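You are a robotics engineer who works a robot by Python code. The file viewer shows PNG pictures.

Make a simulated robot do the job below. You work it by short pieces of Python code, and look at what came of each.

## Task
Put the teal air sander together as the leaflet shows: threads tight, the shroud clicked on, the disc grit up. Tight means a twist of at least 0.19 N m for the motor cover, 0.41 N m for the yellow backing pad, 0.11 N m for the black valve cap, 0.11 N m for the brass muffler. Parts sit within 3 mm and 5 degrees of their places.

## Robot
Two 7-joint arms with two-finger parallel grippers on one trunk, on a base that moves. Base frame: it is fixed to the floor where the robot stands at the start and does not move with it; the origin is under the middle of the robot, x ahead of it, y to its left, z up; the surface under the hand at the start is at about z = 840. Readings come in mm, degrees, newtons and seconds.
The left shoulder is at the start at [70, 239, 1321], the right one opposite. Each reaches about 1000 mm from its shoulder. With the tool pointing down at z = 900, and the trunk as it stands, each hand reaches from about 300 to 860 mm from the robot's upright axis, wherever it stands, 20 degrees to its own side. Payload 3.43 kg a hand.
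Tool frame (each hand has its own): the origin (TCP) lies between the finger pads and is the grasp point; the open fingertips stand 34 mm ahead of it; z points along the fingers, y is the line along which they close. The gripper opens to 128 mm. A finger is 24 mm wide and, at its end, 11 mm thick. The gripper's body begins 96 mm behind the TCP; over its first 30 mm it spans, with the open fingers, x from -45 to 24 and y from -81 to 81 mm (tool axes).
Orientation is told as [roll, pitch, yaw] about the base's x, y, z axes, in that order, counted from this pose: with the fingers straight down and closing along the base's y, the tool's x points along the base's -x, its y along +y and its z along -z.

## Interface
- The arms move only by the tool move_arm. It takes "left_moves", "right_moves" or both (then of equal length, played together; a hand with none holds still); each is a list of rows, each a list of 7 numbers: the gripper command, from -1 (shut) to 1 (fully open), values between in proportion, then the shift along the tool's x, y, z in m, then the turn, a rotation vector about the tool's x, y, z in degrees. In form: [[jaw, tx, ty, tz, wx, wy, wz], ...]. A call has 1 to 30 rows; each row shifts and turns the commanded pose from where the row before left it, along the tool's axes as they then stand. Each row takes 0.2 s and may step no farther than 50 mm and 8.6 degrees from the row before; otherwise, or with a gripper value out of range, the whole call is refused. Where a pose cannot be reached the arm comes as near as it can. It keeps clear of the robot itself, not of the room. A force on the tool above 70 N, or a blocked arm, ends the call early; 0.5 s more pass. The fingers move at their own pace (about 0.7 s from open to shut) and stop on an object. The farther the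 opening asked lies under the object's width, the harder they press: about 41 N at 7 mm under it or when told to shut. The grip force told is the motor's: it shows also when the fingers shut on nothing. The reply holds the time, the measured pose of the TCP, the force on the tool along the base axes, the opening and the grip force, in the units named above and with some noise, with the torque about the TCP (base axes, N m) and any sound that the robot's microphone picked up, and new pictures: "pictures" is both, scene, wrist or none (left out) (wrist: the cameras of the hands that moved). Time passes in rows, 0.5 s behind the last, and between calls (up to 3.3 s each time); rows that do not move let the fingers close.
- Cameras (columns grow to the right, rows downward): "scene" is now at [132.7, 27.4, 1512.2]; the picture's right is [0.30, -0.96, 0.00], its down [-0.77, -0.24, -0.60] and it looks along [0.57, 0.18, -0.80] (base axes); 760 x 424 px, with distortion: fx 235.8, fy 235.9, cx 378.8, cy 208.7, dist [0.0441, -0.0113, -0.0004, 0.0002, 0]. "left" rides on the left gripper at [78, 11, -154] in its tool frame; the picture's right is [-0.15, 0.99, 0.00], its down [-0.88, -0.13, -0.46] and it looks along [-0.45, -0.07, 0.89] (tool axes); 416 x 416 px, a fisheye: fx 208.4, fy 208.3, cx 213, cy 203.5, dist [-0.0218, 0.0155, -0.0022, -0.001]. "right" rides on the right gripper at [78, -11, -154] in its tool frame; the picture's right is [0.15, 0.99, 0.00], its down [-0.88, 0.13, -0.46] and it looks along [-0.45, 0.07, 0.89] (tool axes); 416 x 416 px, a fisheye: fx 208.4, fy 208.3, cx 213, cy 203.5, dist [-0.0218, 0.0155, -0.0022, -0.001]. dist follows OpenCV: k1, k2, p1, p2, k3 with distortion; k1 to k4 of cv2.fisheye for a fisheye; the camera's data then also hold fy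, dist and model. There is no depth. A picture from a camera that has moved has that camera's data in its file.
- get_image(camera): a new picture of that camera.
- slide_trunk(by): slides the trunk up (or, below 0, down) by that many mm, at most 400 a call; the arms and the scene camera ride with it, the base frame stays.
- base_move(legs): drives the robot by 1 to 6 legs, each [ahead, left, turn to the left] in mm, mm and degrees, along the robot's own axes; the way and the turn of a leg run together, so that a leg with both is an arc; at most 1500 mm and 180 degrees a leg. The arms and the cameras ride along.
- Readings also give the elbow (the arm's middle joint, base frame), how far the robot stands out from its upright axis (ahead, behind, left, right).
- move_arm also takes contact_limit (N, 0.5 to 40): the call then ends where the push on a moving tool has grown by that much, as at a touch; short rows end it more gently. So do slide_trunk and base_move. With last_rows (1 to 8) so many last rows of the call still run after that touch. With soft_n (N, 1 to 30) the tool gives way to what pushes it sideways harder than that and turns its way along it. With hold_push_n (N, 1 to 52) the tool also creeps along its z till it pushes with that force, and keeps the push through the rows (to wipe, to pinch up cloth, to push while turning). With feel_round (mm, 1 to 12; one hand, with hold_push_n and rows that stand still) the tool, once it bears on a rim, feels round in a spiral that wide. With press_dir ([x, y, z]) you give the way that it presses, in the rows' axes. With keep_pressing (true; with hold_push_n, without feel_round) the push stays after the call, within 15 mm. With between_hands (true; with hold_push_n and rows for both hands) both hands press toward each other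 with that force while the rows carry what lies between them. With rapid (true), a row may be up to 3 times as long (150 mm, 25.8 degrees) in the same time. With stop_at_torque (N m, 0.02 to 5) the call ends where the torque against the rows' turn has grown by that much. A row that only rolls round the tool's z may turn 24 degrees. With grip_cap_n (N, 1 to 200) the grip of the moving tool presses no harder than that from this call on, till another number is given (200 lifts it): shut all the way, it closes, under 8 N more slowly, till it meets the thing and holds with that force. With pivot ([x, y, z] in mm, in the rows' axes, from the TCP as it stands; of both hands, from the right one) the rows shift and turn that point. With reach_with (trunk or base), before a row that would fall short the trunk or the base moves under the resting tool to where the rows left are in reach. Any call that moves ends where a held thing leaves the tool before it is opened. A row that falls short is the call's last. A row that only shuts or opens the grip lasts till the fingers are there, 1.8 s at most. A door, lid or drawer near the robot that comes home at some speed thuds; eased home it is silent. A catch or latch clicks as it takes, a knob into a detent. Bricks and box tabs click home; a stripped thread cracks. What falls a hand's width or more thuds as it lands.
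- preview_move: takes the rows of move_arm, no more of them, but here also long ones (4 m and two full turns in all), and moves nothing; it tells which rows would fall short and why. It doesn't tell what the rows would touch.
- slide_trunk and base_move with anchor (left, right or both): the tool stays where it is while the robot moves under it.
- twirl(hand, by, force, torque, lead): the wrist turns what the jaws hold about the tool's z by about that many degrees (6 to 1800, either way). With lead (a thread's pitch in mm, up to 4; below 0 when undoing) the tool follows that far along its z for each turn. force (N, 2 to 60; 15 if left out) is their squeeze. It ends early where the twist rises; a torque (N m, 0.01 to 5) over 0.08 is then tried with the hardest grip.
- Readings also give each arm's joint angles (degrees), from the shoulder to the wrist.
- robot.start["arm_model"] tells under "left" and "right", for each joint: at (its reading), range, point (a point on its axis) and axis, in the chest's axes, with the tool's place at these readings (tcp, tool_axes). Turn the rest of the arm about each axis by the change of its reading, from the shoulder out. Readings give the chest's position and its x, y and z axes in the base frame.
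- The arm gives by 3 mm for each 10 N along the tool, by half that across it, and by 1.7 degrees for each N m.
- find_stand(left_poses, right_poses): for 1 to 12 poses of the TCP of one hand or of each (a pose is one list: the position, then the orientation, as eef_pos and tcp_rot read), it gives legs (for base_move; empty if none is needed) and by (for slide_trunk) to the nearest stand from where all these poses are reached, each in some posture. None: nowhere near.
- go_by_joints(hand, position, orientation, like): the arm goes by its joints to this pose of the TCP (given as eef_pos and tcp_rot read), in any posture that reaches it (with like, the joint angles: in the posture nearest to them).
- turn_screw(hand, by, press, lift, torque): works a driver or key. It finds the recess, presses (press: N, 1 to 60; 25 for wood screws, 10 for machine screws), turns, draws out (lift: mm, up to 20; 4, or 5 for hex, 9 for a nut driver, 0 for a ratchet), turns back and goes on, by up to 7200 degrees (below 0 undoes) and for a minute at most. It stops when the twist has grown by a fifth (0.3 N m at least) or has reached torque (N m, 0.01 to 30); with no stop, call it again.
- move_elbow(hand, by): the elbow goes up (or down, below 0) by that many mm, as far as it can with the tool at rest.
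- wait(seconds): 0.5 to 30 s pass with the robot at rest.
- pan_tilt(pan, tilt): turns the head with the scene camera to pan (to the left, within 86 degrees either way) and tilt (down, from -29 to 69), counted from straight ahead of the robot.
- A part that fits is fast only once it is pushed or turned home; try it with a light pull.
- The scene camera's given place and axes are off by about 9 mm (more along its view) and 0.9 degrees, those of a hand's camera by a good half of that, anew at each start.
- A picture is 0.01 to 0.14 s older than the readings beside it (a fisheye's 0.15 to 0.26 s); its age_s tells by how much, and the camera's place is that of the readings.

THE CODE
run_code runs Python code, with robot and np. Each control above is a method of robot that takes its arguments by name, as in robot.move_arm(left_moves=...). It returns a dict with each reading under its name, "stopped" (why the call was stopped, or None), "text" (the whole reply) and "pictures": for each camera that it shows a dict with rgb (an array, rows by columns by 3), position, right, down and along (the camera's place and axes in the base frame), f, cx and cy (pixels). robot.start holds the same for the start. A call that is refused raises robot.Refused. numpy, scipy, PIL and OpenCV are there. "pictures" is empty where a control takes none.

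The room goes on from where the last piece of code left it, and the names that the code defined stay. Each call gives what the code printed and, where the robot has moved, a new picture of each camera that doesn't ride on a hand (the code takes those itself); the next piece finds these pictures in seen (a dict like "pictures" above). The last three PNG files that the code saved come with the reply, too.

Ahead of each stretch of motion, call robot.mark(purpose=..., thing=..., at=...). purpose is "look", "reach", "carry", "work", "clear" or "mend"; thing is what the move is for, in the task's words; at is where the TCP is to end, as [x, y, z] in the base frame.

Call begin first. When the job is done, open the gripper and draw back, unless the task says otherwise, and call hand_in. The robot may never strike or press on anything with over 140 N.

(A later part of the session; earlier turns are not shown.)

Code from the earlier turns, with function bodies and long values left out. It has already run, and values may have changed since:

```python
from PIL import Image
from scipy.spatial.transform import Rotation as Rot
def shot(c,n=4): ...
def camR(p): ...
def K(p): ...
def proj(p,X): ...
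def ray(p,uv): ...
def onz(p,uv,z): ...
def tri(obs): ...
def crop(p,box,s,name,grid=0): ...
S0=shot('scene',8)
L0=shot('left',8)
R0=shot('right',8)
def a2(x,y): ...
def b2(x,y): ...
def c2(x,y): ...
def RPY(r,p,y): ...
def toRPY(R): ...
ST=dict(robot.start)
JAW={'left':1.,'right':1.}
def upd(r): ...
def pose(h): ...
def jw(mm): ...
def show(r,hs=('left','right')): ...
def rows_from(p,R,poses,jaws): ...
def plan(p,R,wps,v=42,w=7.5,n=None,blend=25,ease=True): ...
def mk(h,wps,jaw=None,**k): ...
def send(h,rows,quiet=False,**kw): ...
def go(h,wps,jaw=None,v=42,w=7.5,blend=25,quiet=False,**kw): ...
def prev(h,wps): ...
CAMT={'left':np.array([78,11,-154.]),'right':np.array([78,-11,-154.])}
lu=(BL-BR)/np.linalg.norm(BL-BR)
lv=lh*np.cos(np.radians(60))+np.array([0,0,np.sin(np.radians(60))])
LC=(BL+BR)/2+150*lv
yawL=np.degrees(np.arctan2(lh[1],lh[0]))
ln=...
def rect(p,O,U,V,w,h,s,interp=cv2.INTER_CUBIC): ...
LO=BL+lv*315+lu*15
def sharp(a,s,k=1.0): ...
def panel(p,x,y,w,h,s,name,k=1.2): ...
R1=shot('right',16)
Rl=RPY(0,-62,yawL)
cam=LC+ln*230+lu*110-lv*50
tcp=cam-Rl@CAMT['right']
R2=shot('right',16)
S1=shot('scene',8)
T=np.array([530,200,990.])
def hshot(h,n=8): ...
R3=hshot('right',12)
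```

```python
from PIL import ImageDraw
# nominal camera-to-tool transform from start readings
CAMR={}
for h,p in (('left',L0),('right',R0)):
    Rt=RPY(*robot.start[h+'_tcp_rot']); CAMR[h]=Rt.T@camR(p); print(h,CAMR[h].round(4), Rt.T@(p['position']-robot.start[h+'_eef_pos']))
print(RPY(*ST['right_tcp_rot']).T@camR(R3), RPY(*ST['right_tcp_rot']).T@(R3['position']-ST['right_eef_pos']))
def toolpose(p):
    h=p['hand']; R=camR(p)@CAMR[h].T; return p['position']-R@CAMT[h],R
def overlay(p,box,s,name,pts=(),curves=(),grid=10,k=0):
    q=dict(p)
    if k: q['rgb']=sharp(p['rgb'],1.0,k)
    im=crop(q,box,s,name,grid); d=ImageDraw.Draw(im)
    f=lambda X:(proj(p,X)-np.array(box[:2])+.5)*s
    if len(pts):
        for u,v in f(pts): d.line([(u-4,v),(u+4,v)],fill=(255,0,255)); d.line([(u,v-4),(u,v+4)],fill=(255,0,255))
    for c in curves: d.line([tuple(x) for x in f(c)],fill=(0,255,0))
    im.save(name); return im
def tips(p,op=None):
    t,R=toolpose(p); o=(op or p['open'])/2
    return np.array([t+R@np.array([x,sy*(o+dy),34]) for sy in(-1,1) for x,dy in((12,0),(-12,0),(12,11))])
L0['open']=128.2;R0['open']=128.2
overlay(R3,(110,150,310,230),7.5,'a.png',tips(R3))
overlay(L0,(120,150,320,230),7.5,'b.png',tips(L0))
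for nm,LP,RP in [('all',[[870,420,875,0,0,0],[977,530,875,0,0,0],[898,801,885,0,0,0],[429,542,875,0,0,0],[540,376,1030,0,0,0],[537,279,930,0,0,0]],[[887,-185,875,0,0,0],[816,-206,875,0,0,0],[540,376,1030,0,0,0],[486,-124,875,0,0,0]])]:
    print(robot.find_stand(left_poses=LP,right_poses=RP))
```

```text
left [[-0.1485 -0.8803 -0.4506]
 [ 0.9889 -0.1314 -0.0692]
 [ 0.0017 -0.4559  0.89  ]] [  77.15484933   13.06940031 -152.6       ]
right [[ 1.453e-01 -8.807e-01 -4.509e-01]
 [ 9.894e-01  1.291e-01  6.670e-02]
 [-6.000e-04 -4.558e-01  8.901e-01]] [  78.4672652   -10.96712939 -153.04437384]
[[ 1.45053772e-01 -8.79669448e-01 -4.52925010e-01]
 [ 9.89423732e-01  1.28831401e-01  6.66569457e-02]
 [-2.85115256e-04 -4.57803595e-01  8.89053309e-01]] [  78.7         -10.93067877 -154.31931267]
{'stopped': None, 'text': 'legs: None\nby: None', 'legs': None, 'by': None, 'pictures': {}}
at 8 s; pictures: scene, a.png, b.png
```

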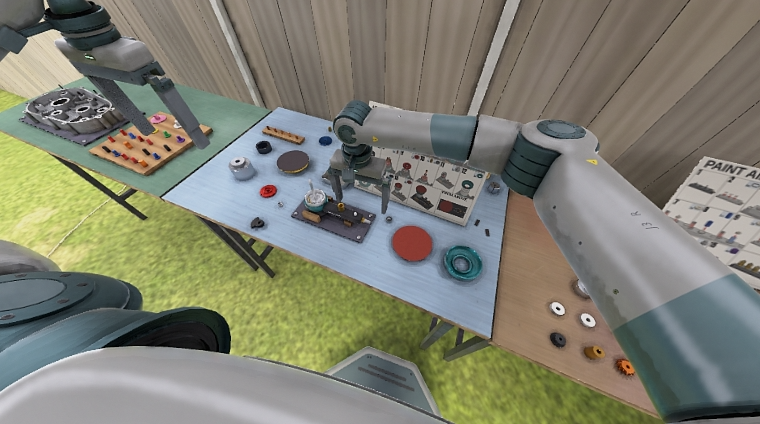

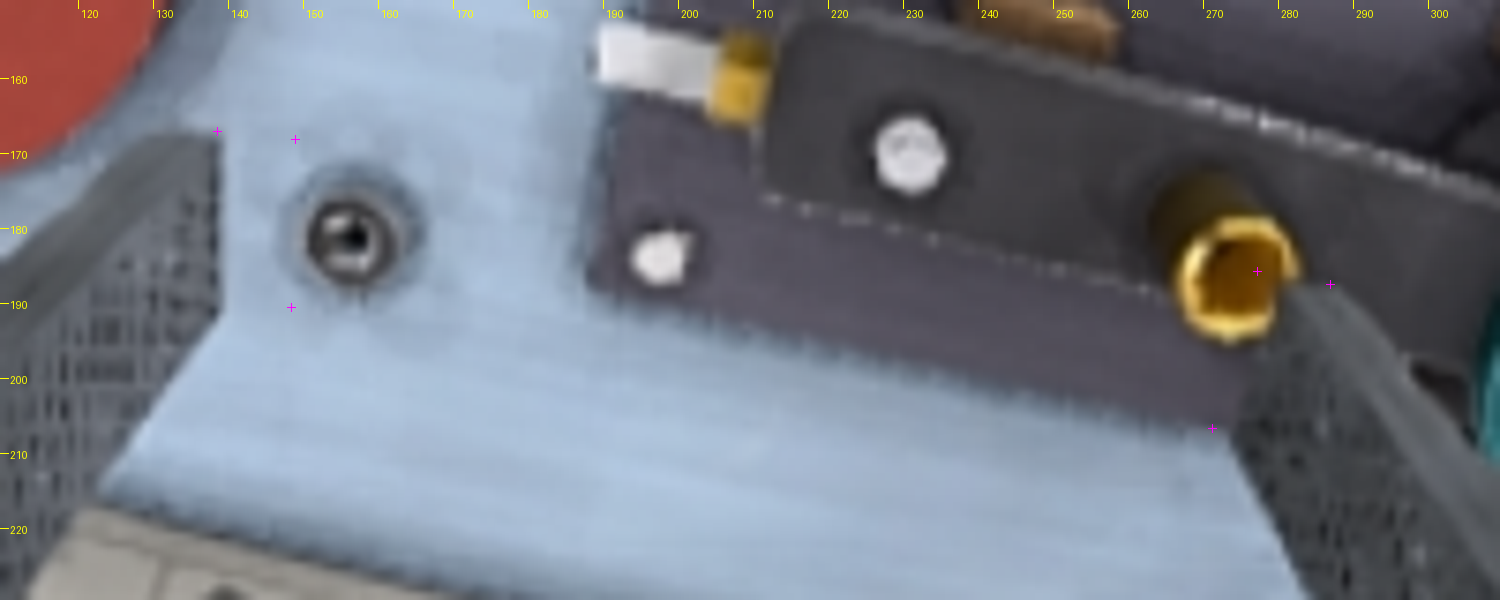

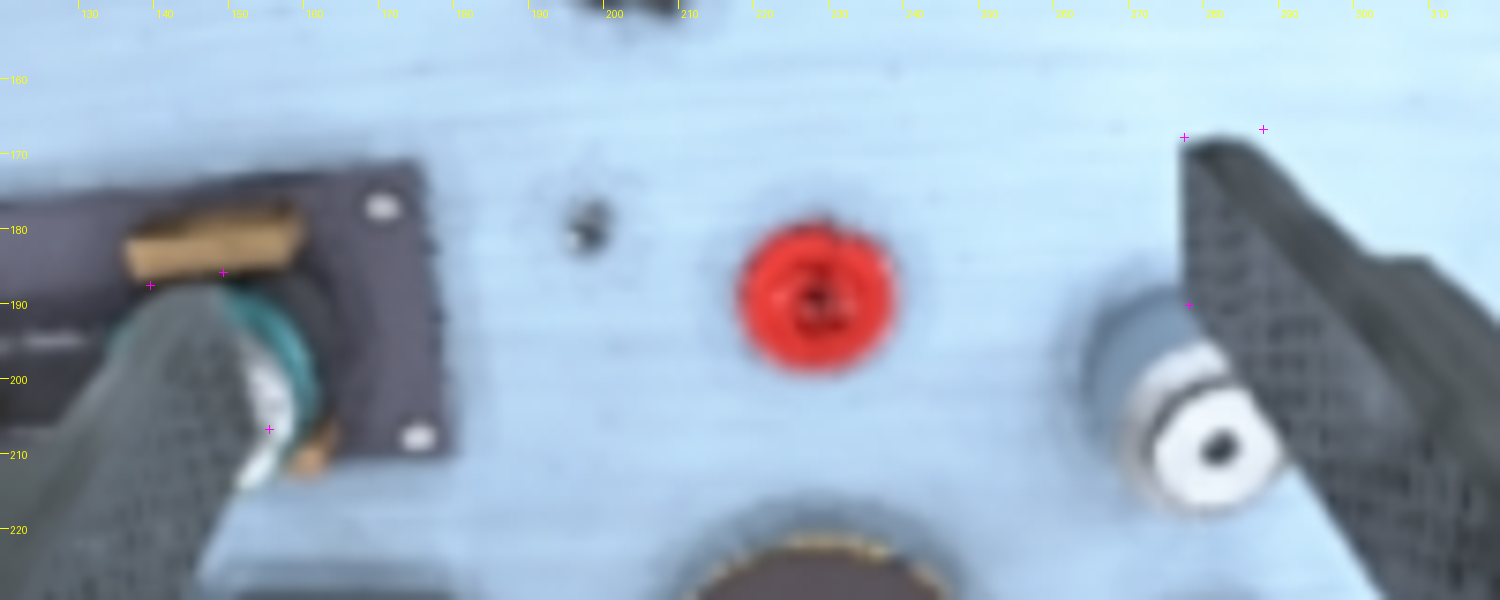

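```python
from scipy.optimize import least_squares
def nomR(sg):
    a=np.radians(8.4)*sg; t=np.radians(27.15)
    r=np.array([np.sin(a),np.cos(a),0]); al=np.array([-np.sin(t)*np.cos(a),np.sin(t)*np.sin(a),np.cos(t)])
    return np.c_[r,np.cross(al,r),al]
CAMR={'left':nomR(-1),'right':nomR(1)}
def px(box,s): return lambda x,y: np.array([box[0]+x/s-.5,box[1]+y/s-.5])
r3b=px((200,90),7); r3c=px((100,130),8); r3a=px((0,0),3.5); l0=px((120,150),7.5); r3t=px((110,150),7.5); f25=px((0,0),2.5); f2=px((0,0),2)
def unrect(p,x,y,s=3.4): return proj(p,LO-lu*x/s-lv*y/s)[0]
S0['hand']='scene';S1['hand']='scene'
VIEWS=dict(S0=S0,L0=L0,R0=R0,R1=R1,R2=R2,R3=R3)
OBS=[]
def add(name,sig=1.,**k):
    for v,uv in k.items():
        OBS[:]=[o for o in OBS if not(o[0]==name and o[1]==v)]
        OBS.append((name,v,np.array(uv,float),sig))
add('b1',.5,S0=b2(1043,890),R0=c2(751,214),R3=r3b(99,210))
add('b2',.5,S0=b2(597,721),R0=c2(1055,314),R3=r3b(1085,548),L0=l0(383,206))
add('b3',.5,S0=b2(1123,736),R0=c2(702,352),R3=r3c(783,436))
add('stud',.5,S0=b2(1016,726),R0=c2(797,328),R3=r3b(219,566))
add('boss',.5,S0=b2(915,665),R0=c2(879,360),R3=r3b(522,680))
add('shaft',.7,S0=b2(696,495),R0=c2(1060,451),R3=r3b(1180,1038))
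add('bearing',.5,S0=a2(305,903),R0=c2(604,346),R3=r3c(455,418))
add('cw',.6,S0=b2(345,788),R0=c2(1182,250),R3=r3b(1391,379))
add('red',.6,S0=b2(406,558),R0=c2(1163,420),R3=r3b(1330,848),L0=l0(817,298))
add('cover',.5,S0=b2(193,358),R0=c2(1275,528),L0=l0(1218,449))
add('valve',.7,S0=b2(942,285),R0=c2(857,702),R2=f25(837,297))
add('spacer',.7,S0=b2(838,136),R0=c2(922,791),R2=f25(884,375))
add('blue',.7,S0=b2(808,214),R2=f25(918,343))
add('disc',.7,S0=f2(824,486),R0=c2(470,221),R3=r3a(349,466),L0=f2(127,402))
add('pad',.7,S0=b2(580,356),L0=f2(457,477))
add('l5',.7,S0=a2(778,425),R0=c2(295,742),R1=unrect(R1,1137,285),R2=unrect(R2,1173,274))
add('l9',.7,S0=a2(432,530),R0=c2(548,645),R1=unrect(R1,651,606),R2=unrect(R2,689,594))
add('l15',.7,S0=a2(373,668),R0=c2(579,541),R1=unrect(R1,610,873),R2=unrect(R2,650,860),R3=r3a(524,913))
add('l15i',.7,S0=a2(449,645),R0=c2(523,563),R1=unrect(R1,734,791),R2=unrect(R2,772,780),R3=r3a(438,941))
add('l14',.7,S0=a2(250,622),R0=c2(677,563),R1=unrect(R1,366,874),R2=unrect(R2,406,860),R3=r3a(667,949))
add('l14i',.7,S0=a2(324,603),R0=c2(625,584),R1=unrect(R1,489,791),R2=unrect(R2,528,779),R3=r3a(583,979))
add('l16',.7,S0=a2(532,697),R0=c2(454,530),R1=unrect(R1,899,826),R2=unrect(R2,937,815))
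add('l12',.7,R0=c2(217,570),R1=unrect(R1,1380,607),R2=unrect(R2,1415,595))
add('l7',.7,S0=a2(181,450),R0=c2(750,686),R1=unrect(R1,163,603),R2=unrect(R2,202,591))
add('l5i',.7,S0=a2(863,354),R1=unrect(R1,1221,153),R2=unrect(R2,1256,145))
# fingertip observations: hand, tool point, uv
TIPS=[('right',[12,-64.1,34],r3t(222,131)),('right',[-12,-64.1,34],r3t(220,316)),('right',[12,64.1,34],r3t(1281,280)),('right',[-12,64.1,34],r3t(1228,440)),
      ('left',[12,64.1,34],l0(1182,145)),('left',[-12,64.1,34],l0(1185,305)),('left',[12,-64.1,34],l0(212,287))]
CAL={h:np.zeros(7) for h in('scene','left','right')}
def cal(p,c=None):
    c=CAL[p['hand']] if c is None else c
    q=dict(p); R=camR(p); q['position']=p['position']+R@c[:3]; R=R@Rot.from_rotvec(c[3:6],degrees=True).as_matrix()
    q['right'],q['down'],q['along']=R.T; q['f']=p['f']*(1+c[6]); q['fy']=p['fy']*(1+c[6]); return q
def toolcam(h):
    q=dict(R0 if h=='right' else L0); q['position']=CAMT[h]; q['right'],q['down'],q['along']=CAMR[h].T; return q
PT={}; KNOWN=[]
def BA(sf=1e-4,sp=.5,sr=.12,stip=.5,verbose=True):
    names=sorted({o[0] for o in OBS if sum(q[0]==o[0] for q in OBS)>1 or any(k[0]==o[0] for k in KNOWN)}); vs=list(VIEWS); hs=['scene','left','right']
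    X0=[PT[n] if n in PT else tri([(cal(VIEWS[o[1]]),o[2]) for o in OBS if o[0]==n])[0] for n in names]
    x0=np.r_[np.concatenate([CAL[h] for h in hs]),np.zeros(6*len(vs)),np.ravel(X0)]
    byv={v:[o for o in OBS if o[1]==v and o[0] in names] for v in vs}
    def res(x,det=False):
        C={h:x[7*i:7*i+7] for i,h in enumerate(hs)}; D=x[21:21+6*len(vs)].reshape(-1,6); X=dict(zip(names,x[21+6*len(vs):].reshape(-1,3)))
        out=[];dd=[]
        for i,v in enumerate(vs):
            p=VIEWS[v]; c=C[p['hand']].copy(); c[:6]+=D[i]; q=cal(p,c); ob=byv[v]
            if ob:
                e=proj(q,[X[o[0]] for o in ob])-np.array([o[2] for o in ob]); out.append((e/np.array([o[3] for o in ob])[:,None]).ravel()); dd+=[(o[0],v,ee.round(1)) for o,ee in zip(ob,e) if np.abs(ee).max()>1.0]
            out.append(D[i]/np.array([sp]*3+[sr]*3))
        for h,P_,uv in TIPS:
            e=proj(cal(toolcam(h),C[h]),P_)[0]-uv; out.append(e/stip)
            if np.abs(e).max()>.5: dd.append(('tip',h,P_,e.round(1)))
        for n,ax,val,s in KNOWN: out.append([(X[n][ax]-val)/s])
        for h in hs:
            k=1 if h=='scene' else .6
            out.append(C[h]/np.array([7*k,7*k,18*k,.8*k,.8*k,.8*k,sf]))
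        if det: return C,D,X,dd
        return np.concatenate(out)
    s=least_squares(res,x0,loss='soft_l1',f_scale=2,x_scale='jac')
    C,D,X,dd=res(s.x,True); CAL.update(C); PT.update(X)
    sd=np.sqrt(np.diag(np.linalg.inv(s.jac.T@s.jac)))
    if verbose:
        print('cost',s.cost,len(s.fun),len(s.x))
        for i,h in enumerate(hs): print(h,C[h].round(3),sd[7*i:7*i+7].round(2))
        for d in dd: print(d)
    return dict(zip(vs,D)),dict(zip(names,sd[21+6*len(vs):].reshape(-1,3)))
np.set_printoptions(suppress=True,linewidth=200)
D,SD=BA(sf=.05)
for n in PT: print(n,PT[n].round(1),SD[n].round(1))
D,SD=BA()
for n in PT: print(n,PT[n].round(1),SD[n].round(1))
```

```text
cost 30.534359992891 247 132
scene [ 3.789 -0.24   5.944  0.222  0.184 -0.614 -0.011] [ 4.25  4.46 14.    0.34  0.32  0.21  0.02]
left [-0.58  -2.263  1.181 -0.27   0.236  0.524  0.001] [1.48 1.09 2.78 0.28 0.38 0.21 0.01]
right [ 2.962 -3.931 19.501 -0.579  0.111 -0.151 -0.011] [0.67 0.81 1.38 0.23 0.16 0.13 0.  ]
('tip', 'right', [12, -64.1, 34], array([0.6, 0. ]))
('tip', 'right', [-12, -64.1, 34], array([ 0.7, -0.5]))
('tip', 'right', [12, 64.1, 34], array([-0.7, -0.3]))
('tip', 'right', [-12, 64.1, 34], array([-0.5,  0.8]))
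('tip', 'left', [-12, 64.1, 34], array([0.1, 0.7]))
b1 [481.  196.7 848.4] [1.5 1.  3.8]
b2 [502.1 435.4 852.1] [1.7 1.9 2.5]
b3 [576.3 187.6 847.8] [2.6 1.  4.7]
bearing [583.7 124.9 842.5] [2.2 1.1 3.6]
blue [915.2 524.7 833.6] [12.1 10.   7.8]
boss [535.2 273.  920.4] [2.8 2.8 6.6]
cover [613.5 714.8 912.3] [3.6 4.9 4.8]
cw [430.5 528.1 853.4] [2.  4.2 4.2]
disc [513.3  29.3 845.9] [1.8 1.7 3.4]
l12 [705.4 -91.6 963.1] [2.1 1.6 1.4]
l14 [704.5 192.8 898.6] [1.9 0.8 1.5]
l14i [711.8 157.5 918. ] [1.8 0.8 1.3]
l15 [696.1 125.6 898.2] [1.7 0.8 1.3]
l15i [703.6  90.  917.6] [1.6 0.8 1.2]
l16 [692.8  45.  909.2] [1.7 0.9 1.3]
l5 [ 758.1  -30.  1040.9] [1.9 1.1 1. ]
l5i [ 772.7  -55.5 1072.7] [2.4 1.4 1. ]
l7 [748.4 244.2 963.6] [2.3 1.  1.3]
l9 [731.9 109.9 962.7] [1.7 0.8 1. ]
pad [714.1 562.8 869.5] [5.3 3.6 5.8]
red [563.4 582.6 853.3] [2.3 3.1 3.3]
shaft [542.  366.2 995.4] [2.5 4.3 3.7]
spacer [992.1 535.8 842.2] [10.5  8.2  6.5]
stud [531.3 224.4 900.3] [2.  1.2 4.7]
valve [880.3 414.6 833.6] [9.2 6.  6.9]
cost 33.21319811141936 247 132
scene [ 1.849 -0.219  0.7    0.266  0.324 -0.609 -0.   ] [3.85 4.27 2.89 0.33 0.29 0.21 0.  ]
left [-0.674 -2.705  1.363 -0.4    0.263  0.524  0.   ] [1.17 1.09 0.99 0.29 0.28 0.21 0.  ]
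right [ 2.698 -3.969 16.763 -0.601  0.184 -0.104 -0.   ] [0.7  0.83 0.86 0.24 0.16 0.13 0.  ]
('tip', 'right', [12, -64.1, 34], array([0.8, 0.1]))
('tip', 'right', [-12, -64.1, 34], array([ 0.9, -0.4]))
('tip', 'right', [12, 64.1, 34], array([-0.9, -0.4]))
('tip', 'right', [-12, 64.1, 34], array([-0.7,  0.7]))
('tip', 'left', [-12, 64.1, 34], array([0.1, 0.7]))
b1 [481.7 196.7 849.5] [1.6 1.1 3.8]
b2 [503.7 435.  851.2] [1.7 1.7 2.4]
b3 [576.7 187.5 848.8] [2.6 1.  4.7]
bearing [583.9 125.2 843.6] [2.2 1.1 3.6]
blue [909.1 517.3 839. ] [10.9  8.5  6.9]
boss [535.9 273.  920.4] [2.9 2.8 6.6]
cover [617.7 716.6 907.1] [2.9 3.1 3.9]
cw [432.7 527.5 851.9] [1.9 4.1 4.2]
disc [514.   30.3 846.7] [1.8 1.7 3.3]
l12 [706.  -90.9 962.8] [2.1 1.6 1.4]
l14 [704.4 192.7 898.9] [2.  0.8 1.5]
l14i [711.4 157.5 918.4] [1.9 0.8 1.2]
l15 [695.9 125.8 898.7] [1.8 0.8 1.3]
l15i [703.2  90.3 918. ] [1.7 0.8 1.1]
l16 [692.6  45.5 909.5] [1.7 0.9 1.3]
l5 [ 758.1  -29.3 1040.6] [2.  1.1 1. ]
l5i [ 773.4  -54.9 1072.4] [2.4 1.4 1.1]
l7 [748.3 244.  963.8] [2.3 1.1 1.3]
l9 [731.2 110.1 963. ] [1.7 0.9 1. ]
pad [717.7 562.9 866.3] [4.8 2.8 5.5]
red [565.8 582.5 850.8] [2.1 2.3 2.9]
shaft [542.1 364.9 996.3] [2.5 4.3 3.7]
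spacer [983.  527.  848.1] [9.  6.6 5.6]
stud [531.7 224.2 901. ] [2.  1.2 4.7]
valve [873.8 409.4 839.2] [8.3 5.1 6.1]
at 8 s; pictures: none, as the robot has not moved
```

```python
AM=robot.start['arm_model']
def fk(h,q,full=False):
    m=AM[h]; R=np.eye(3); t=np.zeros(3); pts=[];axs=[]
    for i in range(7):
        a=np.array(m['axis'][i]); a=a/np.linalg.norm(a); P_=np.array(m['point'][i])
        pts.append(R@P_+t); axs.append(R@a)
        Ri=Rot.from_rotvec(a*(q[i]-m['at'][i]),degrees=True).as_matrix()
        t=R@(P_-Ri@P_)+t; R=R@Ri
    p=R@np.array(m['tcp'])+t; Q=R@np.array(m['tool_axes']).T
    return (p,Q,np.array(pts),np.array(axs)) if full else (p,Q)
def chest(): return np.array(ST['chest position']),np.array(ST['chest axes']).T
def ik(h,p,R,q0,ch,it=60):
    c,C=ch; p=C.T@(np.array(p,float)-c); R=C.T@R; q=np.array(q0,float); lo,hi=np.array(AM[h]['range']).T
    for i in range(it):
        a,A,pts,axs=fk(h,q,True)
        e=np.r_[p-a,Rot.from_matrix(R@A.T).as_rotvec()*300]
        if np.linalg.norm(e)<.3: break
        J=np.r_[np.cross(axs,a-pts).T,axs.T*300]
        w=np.clip(np.minimum(q-lo,hi-q)/15,.05,1)
        Jw=J*w; dq=np.degrees(w*(Jw.T@np.linalg.solve(Jw@Jw.T+400*np.eye(6),e)))
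        dq*=min(1,15/np.abs(dq).max()); q=np.clip(q+dq,lo+1,hi-1)
    return q,np.linalg.norm(e)
c,C=chest(); print(c,ST['robot x, y, heading'],ST['trunk travel left (down, up)'])
for h in('left','right'):
    p,Q=fk(h,ST[h+'_joint angles']); print(h,c+C@p,ST[h+'_eef_pos'],toRPY(C@Q),ST[h+'_tcp_rot'])
    _,_,pts,_=fk(h,AM[h]['at'],True); print(np.linalg.norm(pts[3]-pts[1]),np.linalg.norm(pts[5]-pts[3]))
for bx,by,dz in[(170,280,0),(200,280,0),(170,280,-60),(200,280,-60),(200,300,-100)]:
    ch=(np.array([bx+5,by,1320+dz]),np.eye(3)); print(bx,by,dz)
    for h,L in(('left',[[875,410,875],[983,527,875],[905,800,885],[430,528,875],[542,365,1040],[536,273,940]]),('right',[[890,-190,875],[816,-206,875],[542,365,1040],[536,273,940],[486,-124,875]])):
        for P_ in L:
            q,e=ik(h,P_,RPY(0,0,0),ST[h+'_joint angles'],ch); print('  ',h,P_,q.round(),round(e,1))
```

```text
[   5.3    2.7 1321.4] [-3.6, 0.8, 0.2] [-801.0, 139.0]
left [ 410.22347946  556.90915763 1221.07612922] [412.3, 559.7, 1217.5] [-0.0378051  -0.07747531  0.08392396] [0.0, 0.0, 0.2]
429.64325899518076 338.1357863344251
right [528.7666838  196.70808036 993.26504127] [530.9, 199.9, 989.2] [ 0.21883393 -0.31441603 -0.0992438 ] [0.1, 0.0, 0.0]
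429.6001513035115 338.2212441583172
170 280 0
   left [875, 410, 875] [  43.   -1.  -16.   67.   11. -109.   17.] 0.0
   left [983, 527, 875] [ 70.   1.  -4.  10.   4. -79.  -0.] 2.9
   left [905, 800, 885] [ 56.  21.   7.  35.   6. -94. -21.] 0.1
   left [430, 528, 875] [  -1.   42.  -34.  143.   39. -114.   60.] 34.0
   left [542, 365, 1040] [  62.   25.  -69.  139.   79. -114.  107.] 0.0
   left [536, 273, 940] [  50.   14.  -76.  127.   59. -114.  101.] 0.3
   right [890, -190, 875] [  74.   41.  -96.   51.  -89.   70. -169.] 0.3
   right [816, -206, 875] [  75.   53.  -99.   72.  -92.   67. -159.] 0.1
   right [542, 365, 1040] [ 84.   3. -93. 120. -96.  90. -63.] 0.0
   right [536, 273, 940] [  77.   15. -103.  128. -110.   85.  -65.] 0.0
   right [486, -124, 875] [  73.   80. -117.  135. -125.   64. -115.] 0.1
200 280 0
   left [875, 410, 875] [  40.    3.  -23.   75.   18. -112.   23.] 0.1
   left [983, 527, 875] [ 56.   2.  -3.  40.   4. -96.   1.] 0.1
   left [905, 800, 885] [  49.   21.   10.   50.    6. -102.  -21.] 0.1
   left [430, 528, 875] [  -6.   42.  -32.  143.   35. -114.   58.] 54.1
   left [542, 365, 1040] [  62.   24.  -71.  143.   80. -114.  113.] 2.6
   left [536, 273, 940] [  50.   13.  -79.  131.   59. -114.  107.] 0.0
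   right [890, -190, 875] [  75.   46.  -97.   62.  -91.   69. -163.] 0.1
   right [816, -206, 875] [  75.   57. -101.   80.  -94.   66. -156.] 0.1
   right [542, 365, 1040] [ 84.   1. -93. 124. -96.  91. -57.] 0.2
   right [536, 273, 940] [  76.   13. -104.  132. -112.   86.  -59.] 0.0
   right [486, -124, 875] [  72.   82. -119.  139. -130.   64. -113.] 0.0
170 280 -60
   left [875, 410, 875] [  50.    7.  -30.   72.   29. -113.   29.] 0.1
   left [983, 527, 875] [ 66.   3.  -8.  29.   9. -95.   2.] 0.3
   left [905, 800, 885] [  57.   23.    4.   43.    9. -103.  -19.] 0.1
   left [430, 528, 875] [  16.   49.  -43.  143.   55. -114.   74.] 71.3
   left [542, 365, 1040] [  70.   24.  -65.  139.   90. -114.  112.] 0.1
   left [536, 273, 940] [  59.   12.  -75.  130.   70. -114.  109.] 0.0
   right [890, -190, 875] [  79.   44.  -95.   57.  -90.   75. -166.] 0.2
   right [816, -206, 875] [  80.   56.  -97.   77.  -92.   73. -158.] 0.1
   right [542, 365, 1040] [ 89.   2. -87. 120. -89.  93. -62.] 0.1
   right [536, 273, 940] [  81.   15.  -97.  131. -102.   88.  -63.] 0.0
   right [486, -124, 875] [  78.   84. -111.  141. -117.   71. -119.] 0.2
200 280 -60
   left [875, 410, 875] [  49.   12.  -37.   80.   38. -113.   37.] 0.2
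   left [983, 527, 875] [  57.    4.   -8.   47.    9. -104.    3.] 0.1
   left [905, 800, 885] [  51.   25.    1.   56.   16. -109.  -16.] 0.2
   left [430, 528, 875] [  11.   49.  -43.  143.   53. -114.   74.] 94.3
   left [542, 365, 1040] [  70.   22.  -66.  143.   92. -114.  118.] 5.1
   left [536, 273, 940] [  59.   11.  -78.  134.   71. -114.  115.] 0.1
   right [890, -190, 875] [  79.   49.  -96.   67.  -91.   75. -161.] 0.1
   right [816, -206, 875] [  80.   59.  -98.   84.  -94.   73. -155.] 0.1
   right [542, 365, 1040] [ 89.   1. -87. 124. -89.  93. -57.] 0.0
   right [536, 273, 940] [  81.   13.  -98.  135. -103.   89.  -58.] 0.0
   right [486, -124, 875] [  78.   87. -113.  143. -119.   71. -118.] 9.4
200 300 -100
   left [875, 410, 875] [  55.   13.  -44.   81.   46. -114.   44.] 0.2
   left [983, 527, 875] [  60.    5.  -14.   51.   16. -109.    8.] 0.1
   left [905, 800, 885] [  52.   30.  -11.   61.   29. -112.   -6.] 0.0
   left [430, 528, 875] [  31.   49.  -56.  143.   65. -114.   89.] 113.8
   left [542, 365, 1040] [  76.   18.  -64.  142.   99. -114.  123.] 0.3
   left [536, 273, 940] [  65.    7.  -76.  133.   77. -114.  120.] 0.2
   right [890, -190, 875] [  82.   51.  -95.   67.  -90.   79. -163.] 0.2
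   right [816, -206, 875] [  83.   62.  -97.   84.  -92.   77. -157.] 0.1
   right [542, 365, 1040] [ 92.   3. -82. 126. -83.  95. -57.] 0.0
   right [536, 273, 940] [ 84.  16. -94. 138. -97.  91. -58.] 0.0
   right [486, -124, 875] [  82.   93. -108.  143. -111.   75. -126.] 14.7
at 8 s; pictures: none, as the robot has not moved
```

```python
robot.mark(purpose='reach',thing='white valve (stand in reach of the sander parts)',at=[600,895,1217])
r=upd(robot.base_move(legs=[[189,334,0]],anchor='right'))
show(r); print(r['robot x, y, heading'],r['chest position'],r['stands out'])
S2=shot('scene',8); S2['hand']='scene'; L1=hshot('left',12); R4=hshot('right',12)
crop(S2,(150,30,650,330),3,'a.png',20)
crop(L1,(0,60,416,330),3.5,'b.png',20)
crop(R4,(0,0,416,300),3.5,'c.png',20)
```

```text
t 15.3 stopped None
  left [578.7, 856.6, 1217.7] [0.0, 0.0, 0.2] F [0.9, -0.9, -0.1] T [0.0, -0.01, 0.02] open 128.2 grip 0.1 J [44.7, 85.5, -19.3, 112.5, 97.2, -114.7, 26.6]
  right [529.6, 202.3, 990.1] [0.1, 0.0, 0.1] F [-0.7, -0.7, -0.7] T [0.02, -0.01, 0.01] open 128.2 grip 0.1 J [80.4, 29.1, -99.2, 139.5, -106.3, 87.5, -68.5]
  > cut short: leg 1
[164.5, 293.1, 0.5] [168.6, 296.9, 1320.7] [535.0, 299.0, 740.0, 491.0]
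at 15 s; pictures: scene, a.png, b.png, c.png
```

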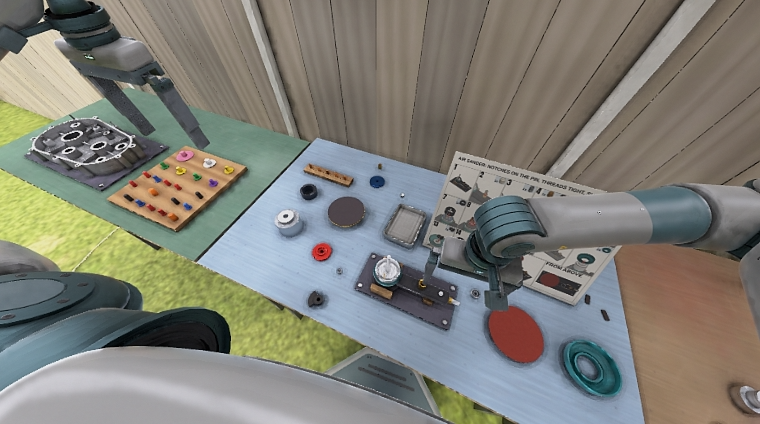

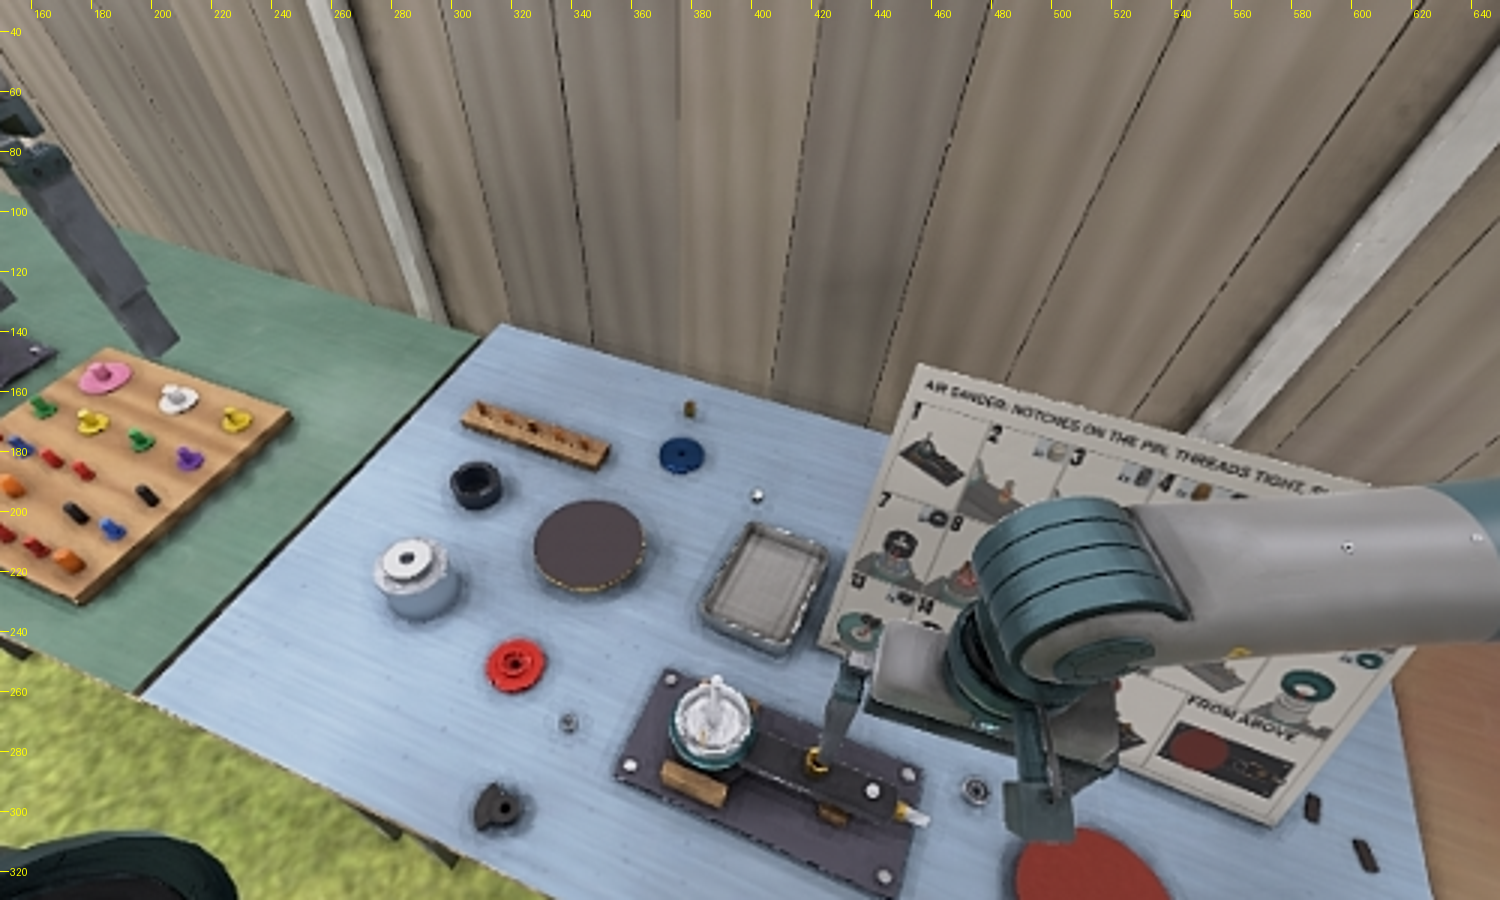

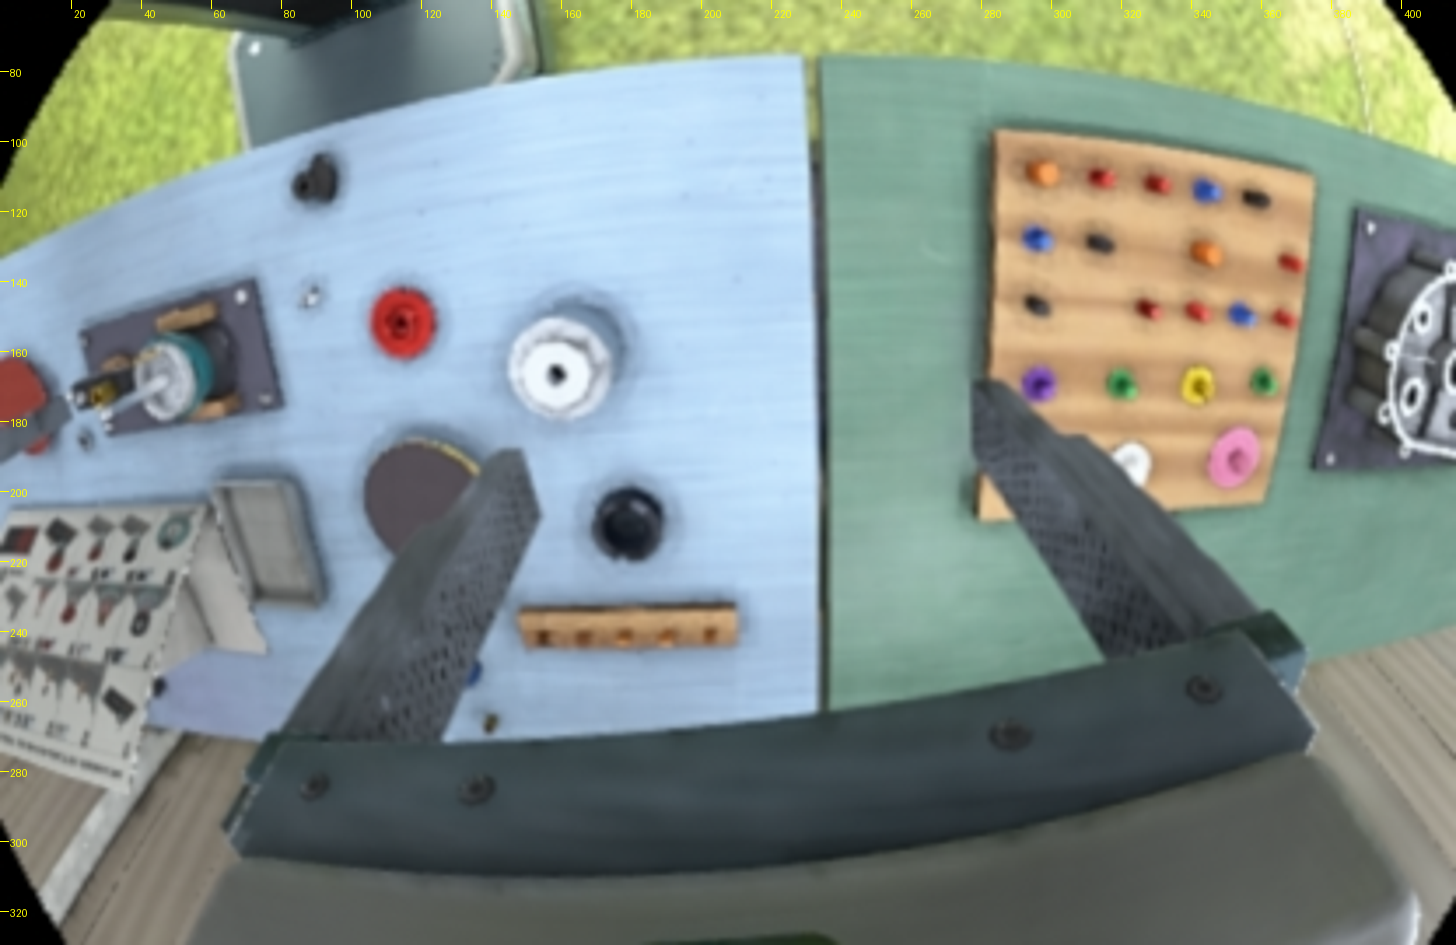

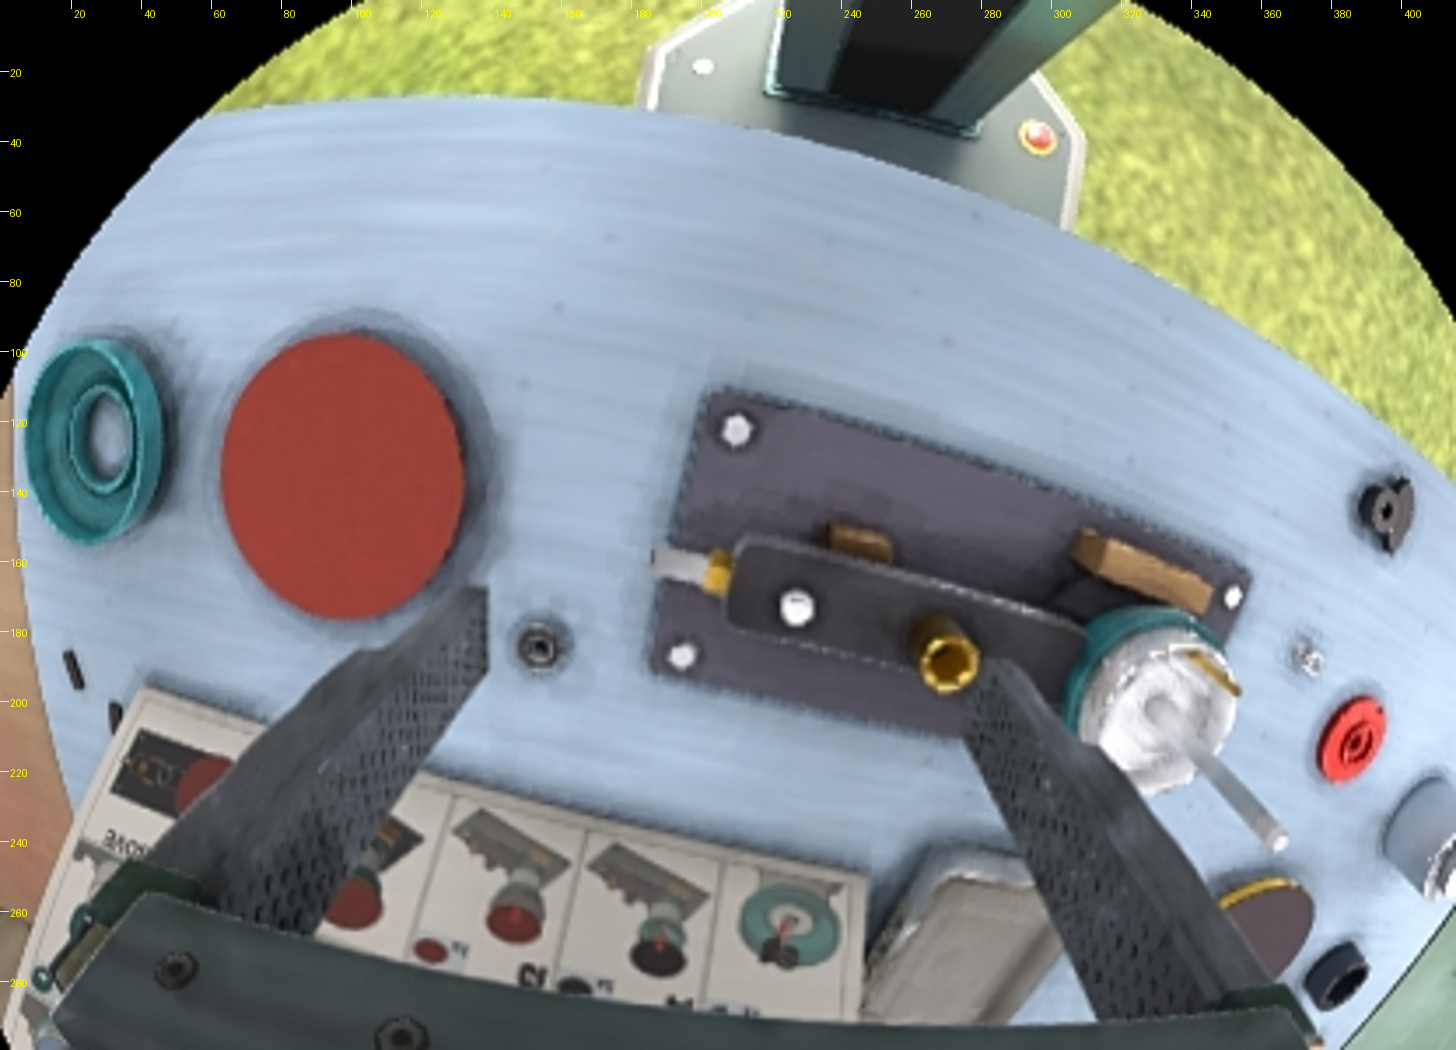

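```python
l1=px((0,60),3.5); s2=px((150,30),3)
print('cap',onz(cal(L1),l1(160,686),850))
o4=dict(b1=(736,430),b2=(1233,597),b3=(682,656),stud=(797,608),boss=(949,662),shaft=(1279,841),bearing=(539,648),cw=(1387,512),red=(1355,742),disc=(342,477),l15=(515,922),l15i=(430,950),l14=(659,958))
o4={k:r3a(*v) for k,v in o4.items()}
o1=dict(b2=l1(241,296),cw=l1(303,186),red=l1(401,322),cover=l1(557,374),spacer=l1(490,722),b1=l1(85,342),boss=l1(100,395))
os2=dict(b1=s2(884,877),b2=s2(630,765),b3=s2(908,774),stud=s2(873,790),shaft=s2(717,681),bearing=s2(975,790),cw=s2(505,808),red=s2(515,663),cover=s2(406,558),valve=s2(757,495),spacer=s2(689,409),blue=s2(681,454),pad=s2(589,545))
def shiftfit(p,ob,rot=False):
    q=cal(p)
    def f(x):
        Rr=Rot.from_rotvec(x[3:] if rot else [0,0,0],degrees=True).as_matrix()
        return (proj(q,[q['position']+Rr@(PT[n]+x[:3]-q['position']) for n in ob])-np.array(list(ob.values()))).ravel()
    s=least_squares(f,np.zeros(6 if rot else 3)); return s.x.round(2),s.fun.std().round(2)
for p,ob in((R4,o4),(L1,o1),(S2,os2)): print(shiftfit(p,ob),shiftfit(p,ob,True))
print(toolpose(R3)[0],toolpose(R4)[0],toRPY(toolpose(R3)[1]),toRPY(toolpose(R4)[1]))
c,C=chest()
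for h in('left','right'):
    p,Q=fk(h,ST[h+'_joint angles']); print(h,c+C@p,ST[h+'_eef_pos'],toRPY(C@Q),ST[h+'_tcp_rot'])
crop(L1,(0,170,130,300),8,'a.png',10)
crop(S2,(280,140,440,280),8,'b.png',10)
```

```text
cap [911.9550446   37.38096728 850.        ]
(array([-1.03, -1.92, -0.62]), np.float64(0.35)) (array([-1.36, -0.85, -0.53, -0.19, -0.06, -0.06]), np.float64(0.31))
(array([ 0.2 ,  4.3 , -5.22]), np.float64(0.69)) (array([  2.24,  10.98, -13.52,  -0.85,  -0.12,  -0.39]), np.float64(0.59))
(array([-2.64, -1.16,  3.9 ]), np.float64(0.44)) (array([-1.47,  4.96,  6.35, -0.44,  0.16, -0.2 ]), np.float64(0.38))
[530.45881871 199.96799447 989.65075692] [528.33684326 201.27878783 990.19692364] [ 0.13010721 -0.09195448 -0.05980499] [ 0.13780259 -0.05139001  0.00618383]
left [ 573.30220686  853.44017607 1220.27407126] [578.7, 856.6, 1217.7] [-0.01532154 -0.01504329  0.14094491] [0.0, 0.0, 0.2]
right [525.95136524 199.84062646 991.33543695] [529.6, 202.3, 990.1] [ 0.15970209 -0.30067056  0.02164779] [0.1, 0.0, 0.1]
at 15 s; pictures: a.png, b.png
```

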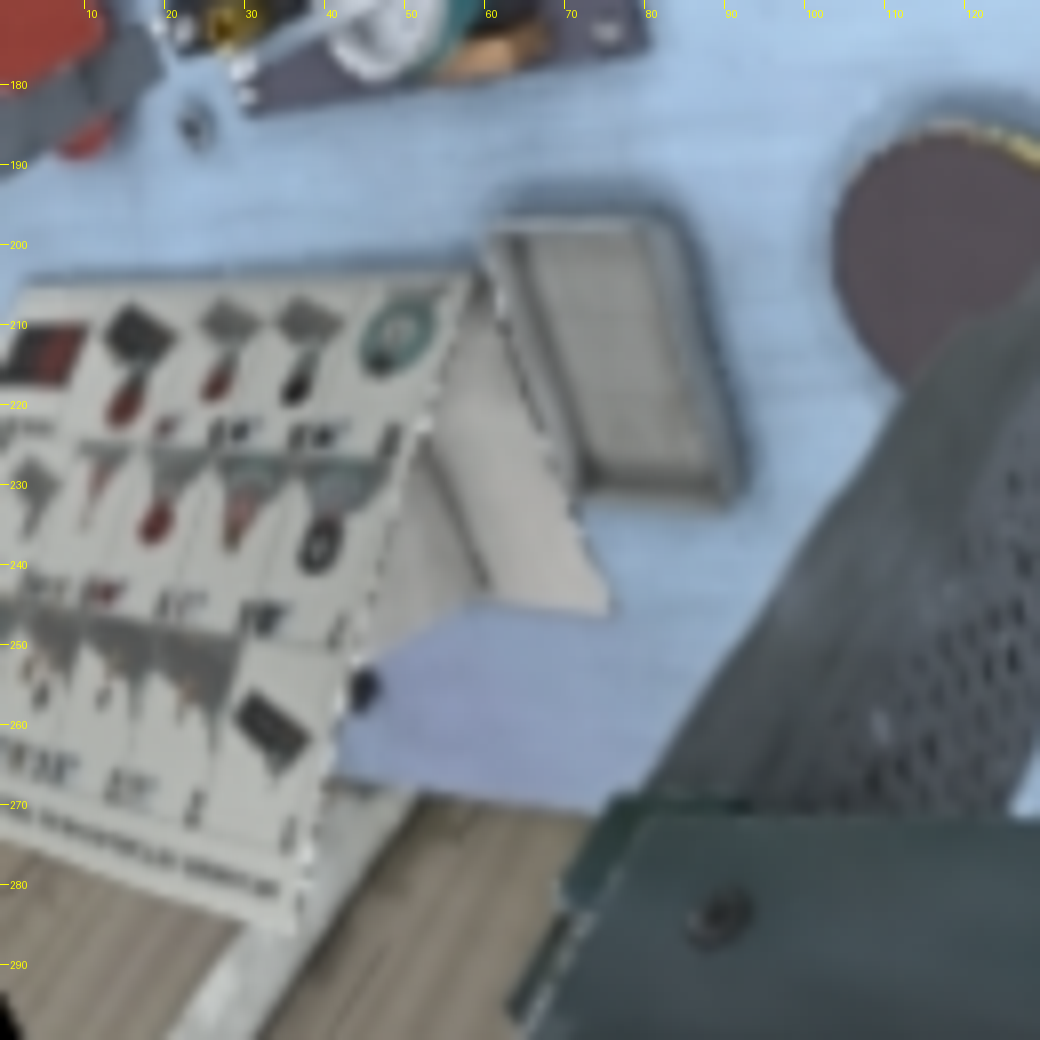

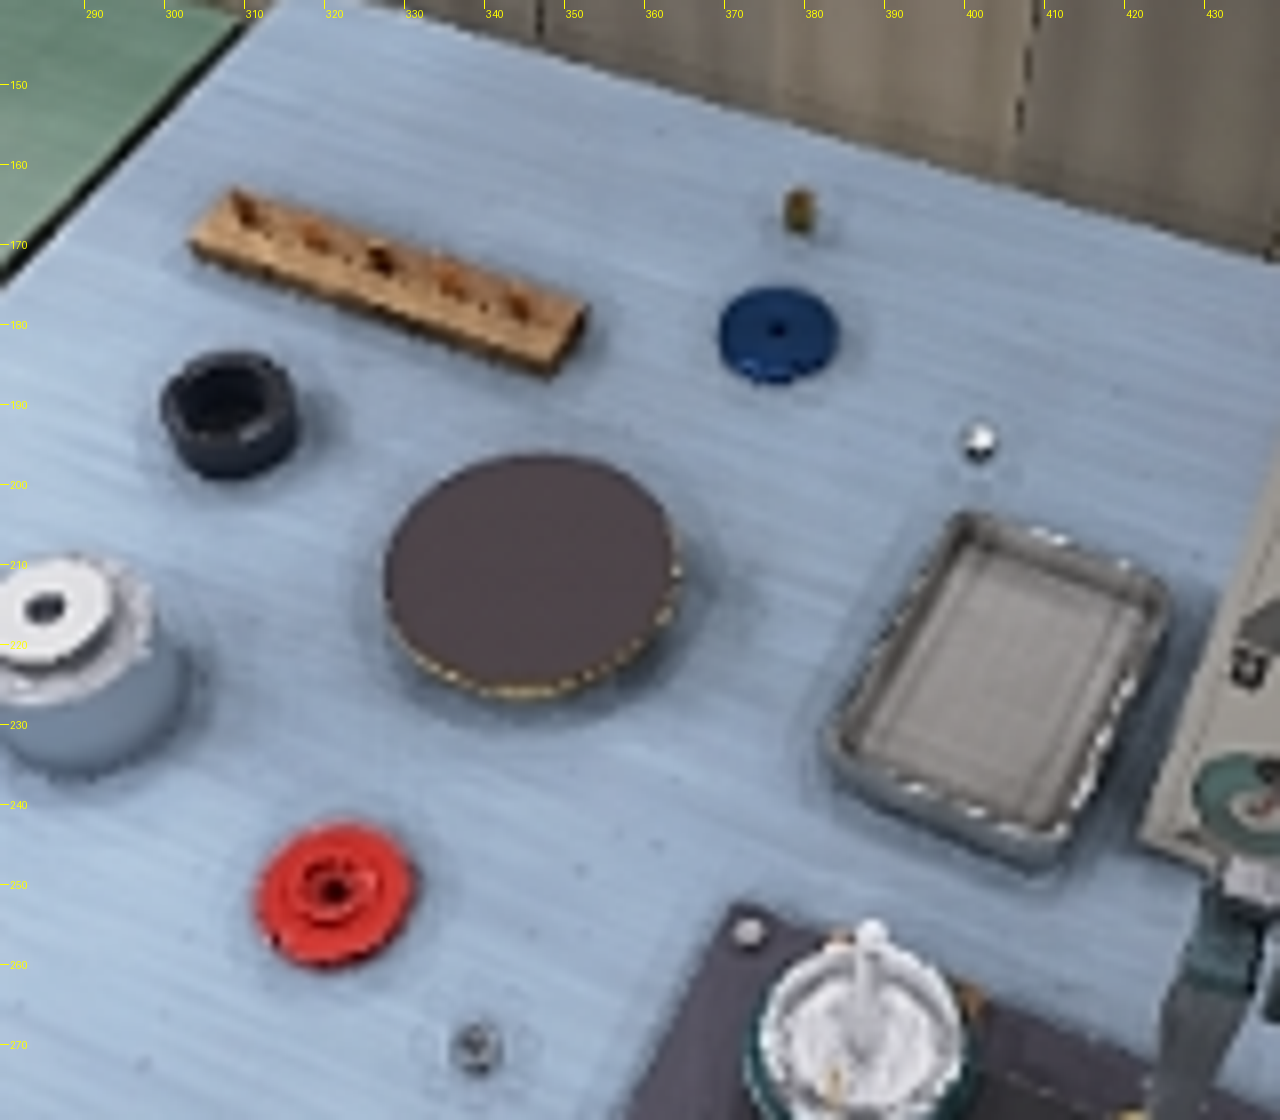

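```python
def rows2(wl,wr,jl=None,jr=None,v=42,w=7.5,blend=40):
    pl=pose('left');pr=pose('right')
    n=max(len(plan(*pl,wl,v=v,w=w,blend=blend)),len(plan(*pr,wr,v=v,w=w,blend=blend)))
    a=rows_from(*pl,plan(*pl,wl,v=v,w=w,n=n,blend=blend),[JAW['left'] if jl is None else jl]*n)
    b=rows_from(*pr,plan(*pr,wr,v=v,w=w,n=n,blend=blend),[JAW['right'] if jr is None else jr]*n)
    return a,b
def send2(a,b,**kw):
    for i in range(0,len(a),30):
        r=upd(robot.move_arm(left_moves=a[i:i+30],right_moves=b[i:i+30],**kw)); JAW['left']=a[i:i+30][-1][0]; JAW['right']=b[i:i+30][-1][0]
        if r['stopped']: break
    show(r); return r
a,b=rows2([((874,411,935),RPY(0,0,0))],[((570,150,1130),RPY(0,0,-25)),((720,70,1200),RPY(0,0,-60)),((870,37,1200),RPY(0,0,-90))],jl=jw(40),jr=jw(60))
print(len(a)); print(robot.preview_move(left_moves=a,right_moves=b)['text'])
robot.mark(purpose='reach',thing='white valve',at=[874,411,935])
r=send2(a,b,pictures='wrist')
for h in('left','right'):
    p=r['pictures'][h]; t,R=pose(h); print(h,R.T@(p['position']-t),(R.T@camR(p)).round(4))
L2=hshot('left',12); R5=hshot('right',12)
crop(L2,(0,0,416,300),3.5,'a.png',20)
crop(R5,(0,0,416,300),3.5,'b.png',20)
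overlay(L2,(170,130,270,230),10,'c.png',tips(cal(L2)) if 0 else [])
```

```text
16
every row is in reach
t 19.9 stopped None
  left [873.1, 410.5, 937.0] [-0.2, 0.3, 0.2] F [0.0, -0.5, -0.5] T [0.01, 0.03, 0.03] open 40.1 grip 0.0 J [67.6, 18.9, -72.0, 71.8, 66.8, -92.5, 49.1]
  right [868.4, 37.5, 1200.4] [0.2, -0.1, -90.0] F [-0.5, 0.4, 0.1] T [-0.02, 0.01, -0.01] open 60.1 grip 0.0 J [99.9, 35.6, -88.7, 78.1, -83.8, 98.4, -46.8]
  > left joints allow a turn about the tool's z of: [220.0, -150.0]
  > right joints allow a turn about the tool's z of: [220.0, -120.0]
left [  80.1522326    11.64823877 -151.52398537] [[-0.1449 -0.8799 -0.4525]
 [ 0.9894 -0.1295 -0.0651]
 [-0.0013 -0.4572  0.8894]]
right [  76.13145213  -10.86260372 -153.97196445] [[ 0.145  -0.8803 -0.4517]
 [ 0.9894  0.1305  0.0633]
 [ 0.0032 -0.4561  0.8899]]
at 20 s; pictures: scene, a.png, b.png, c.png
```

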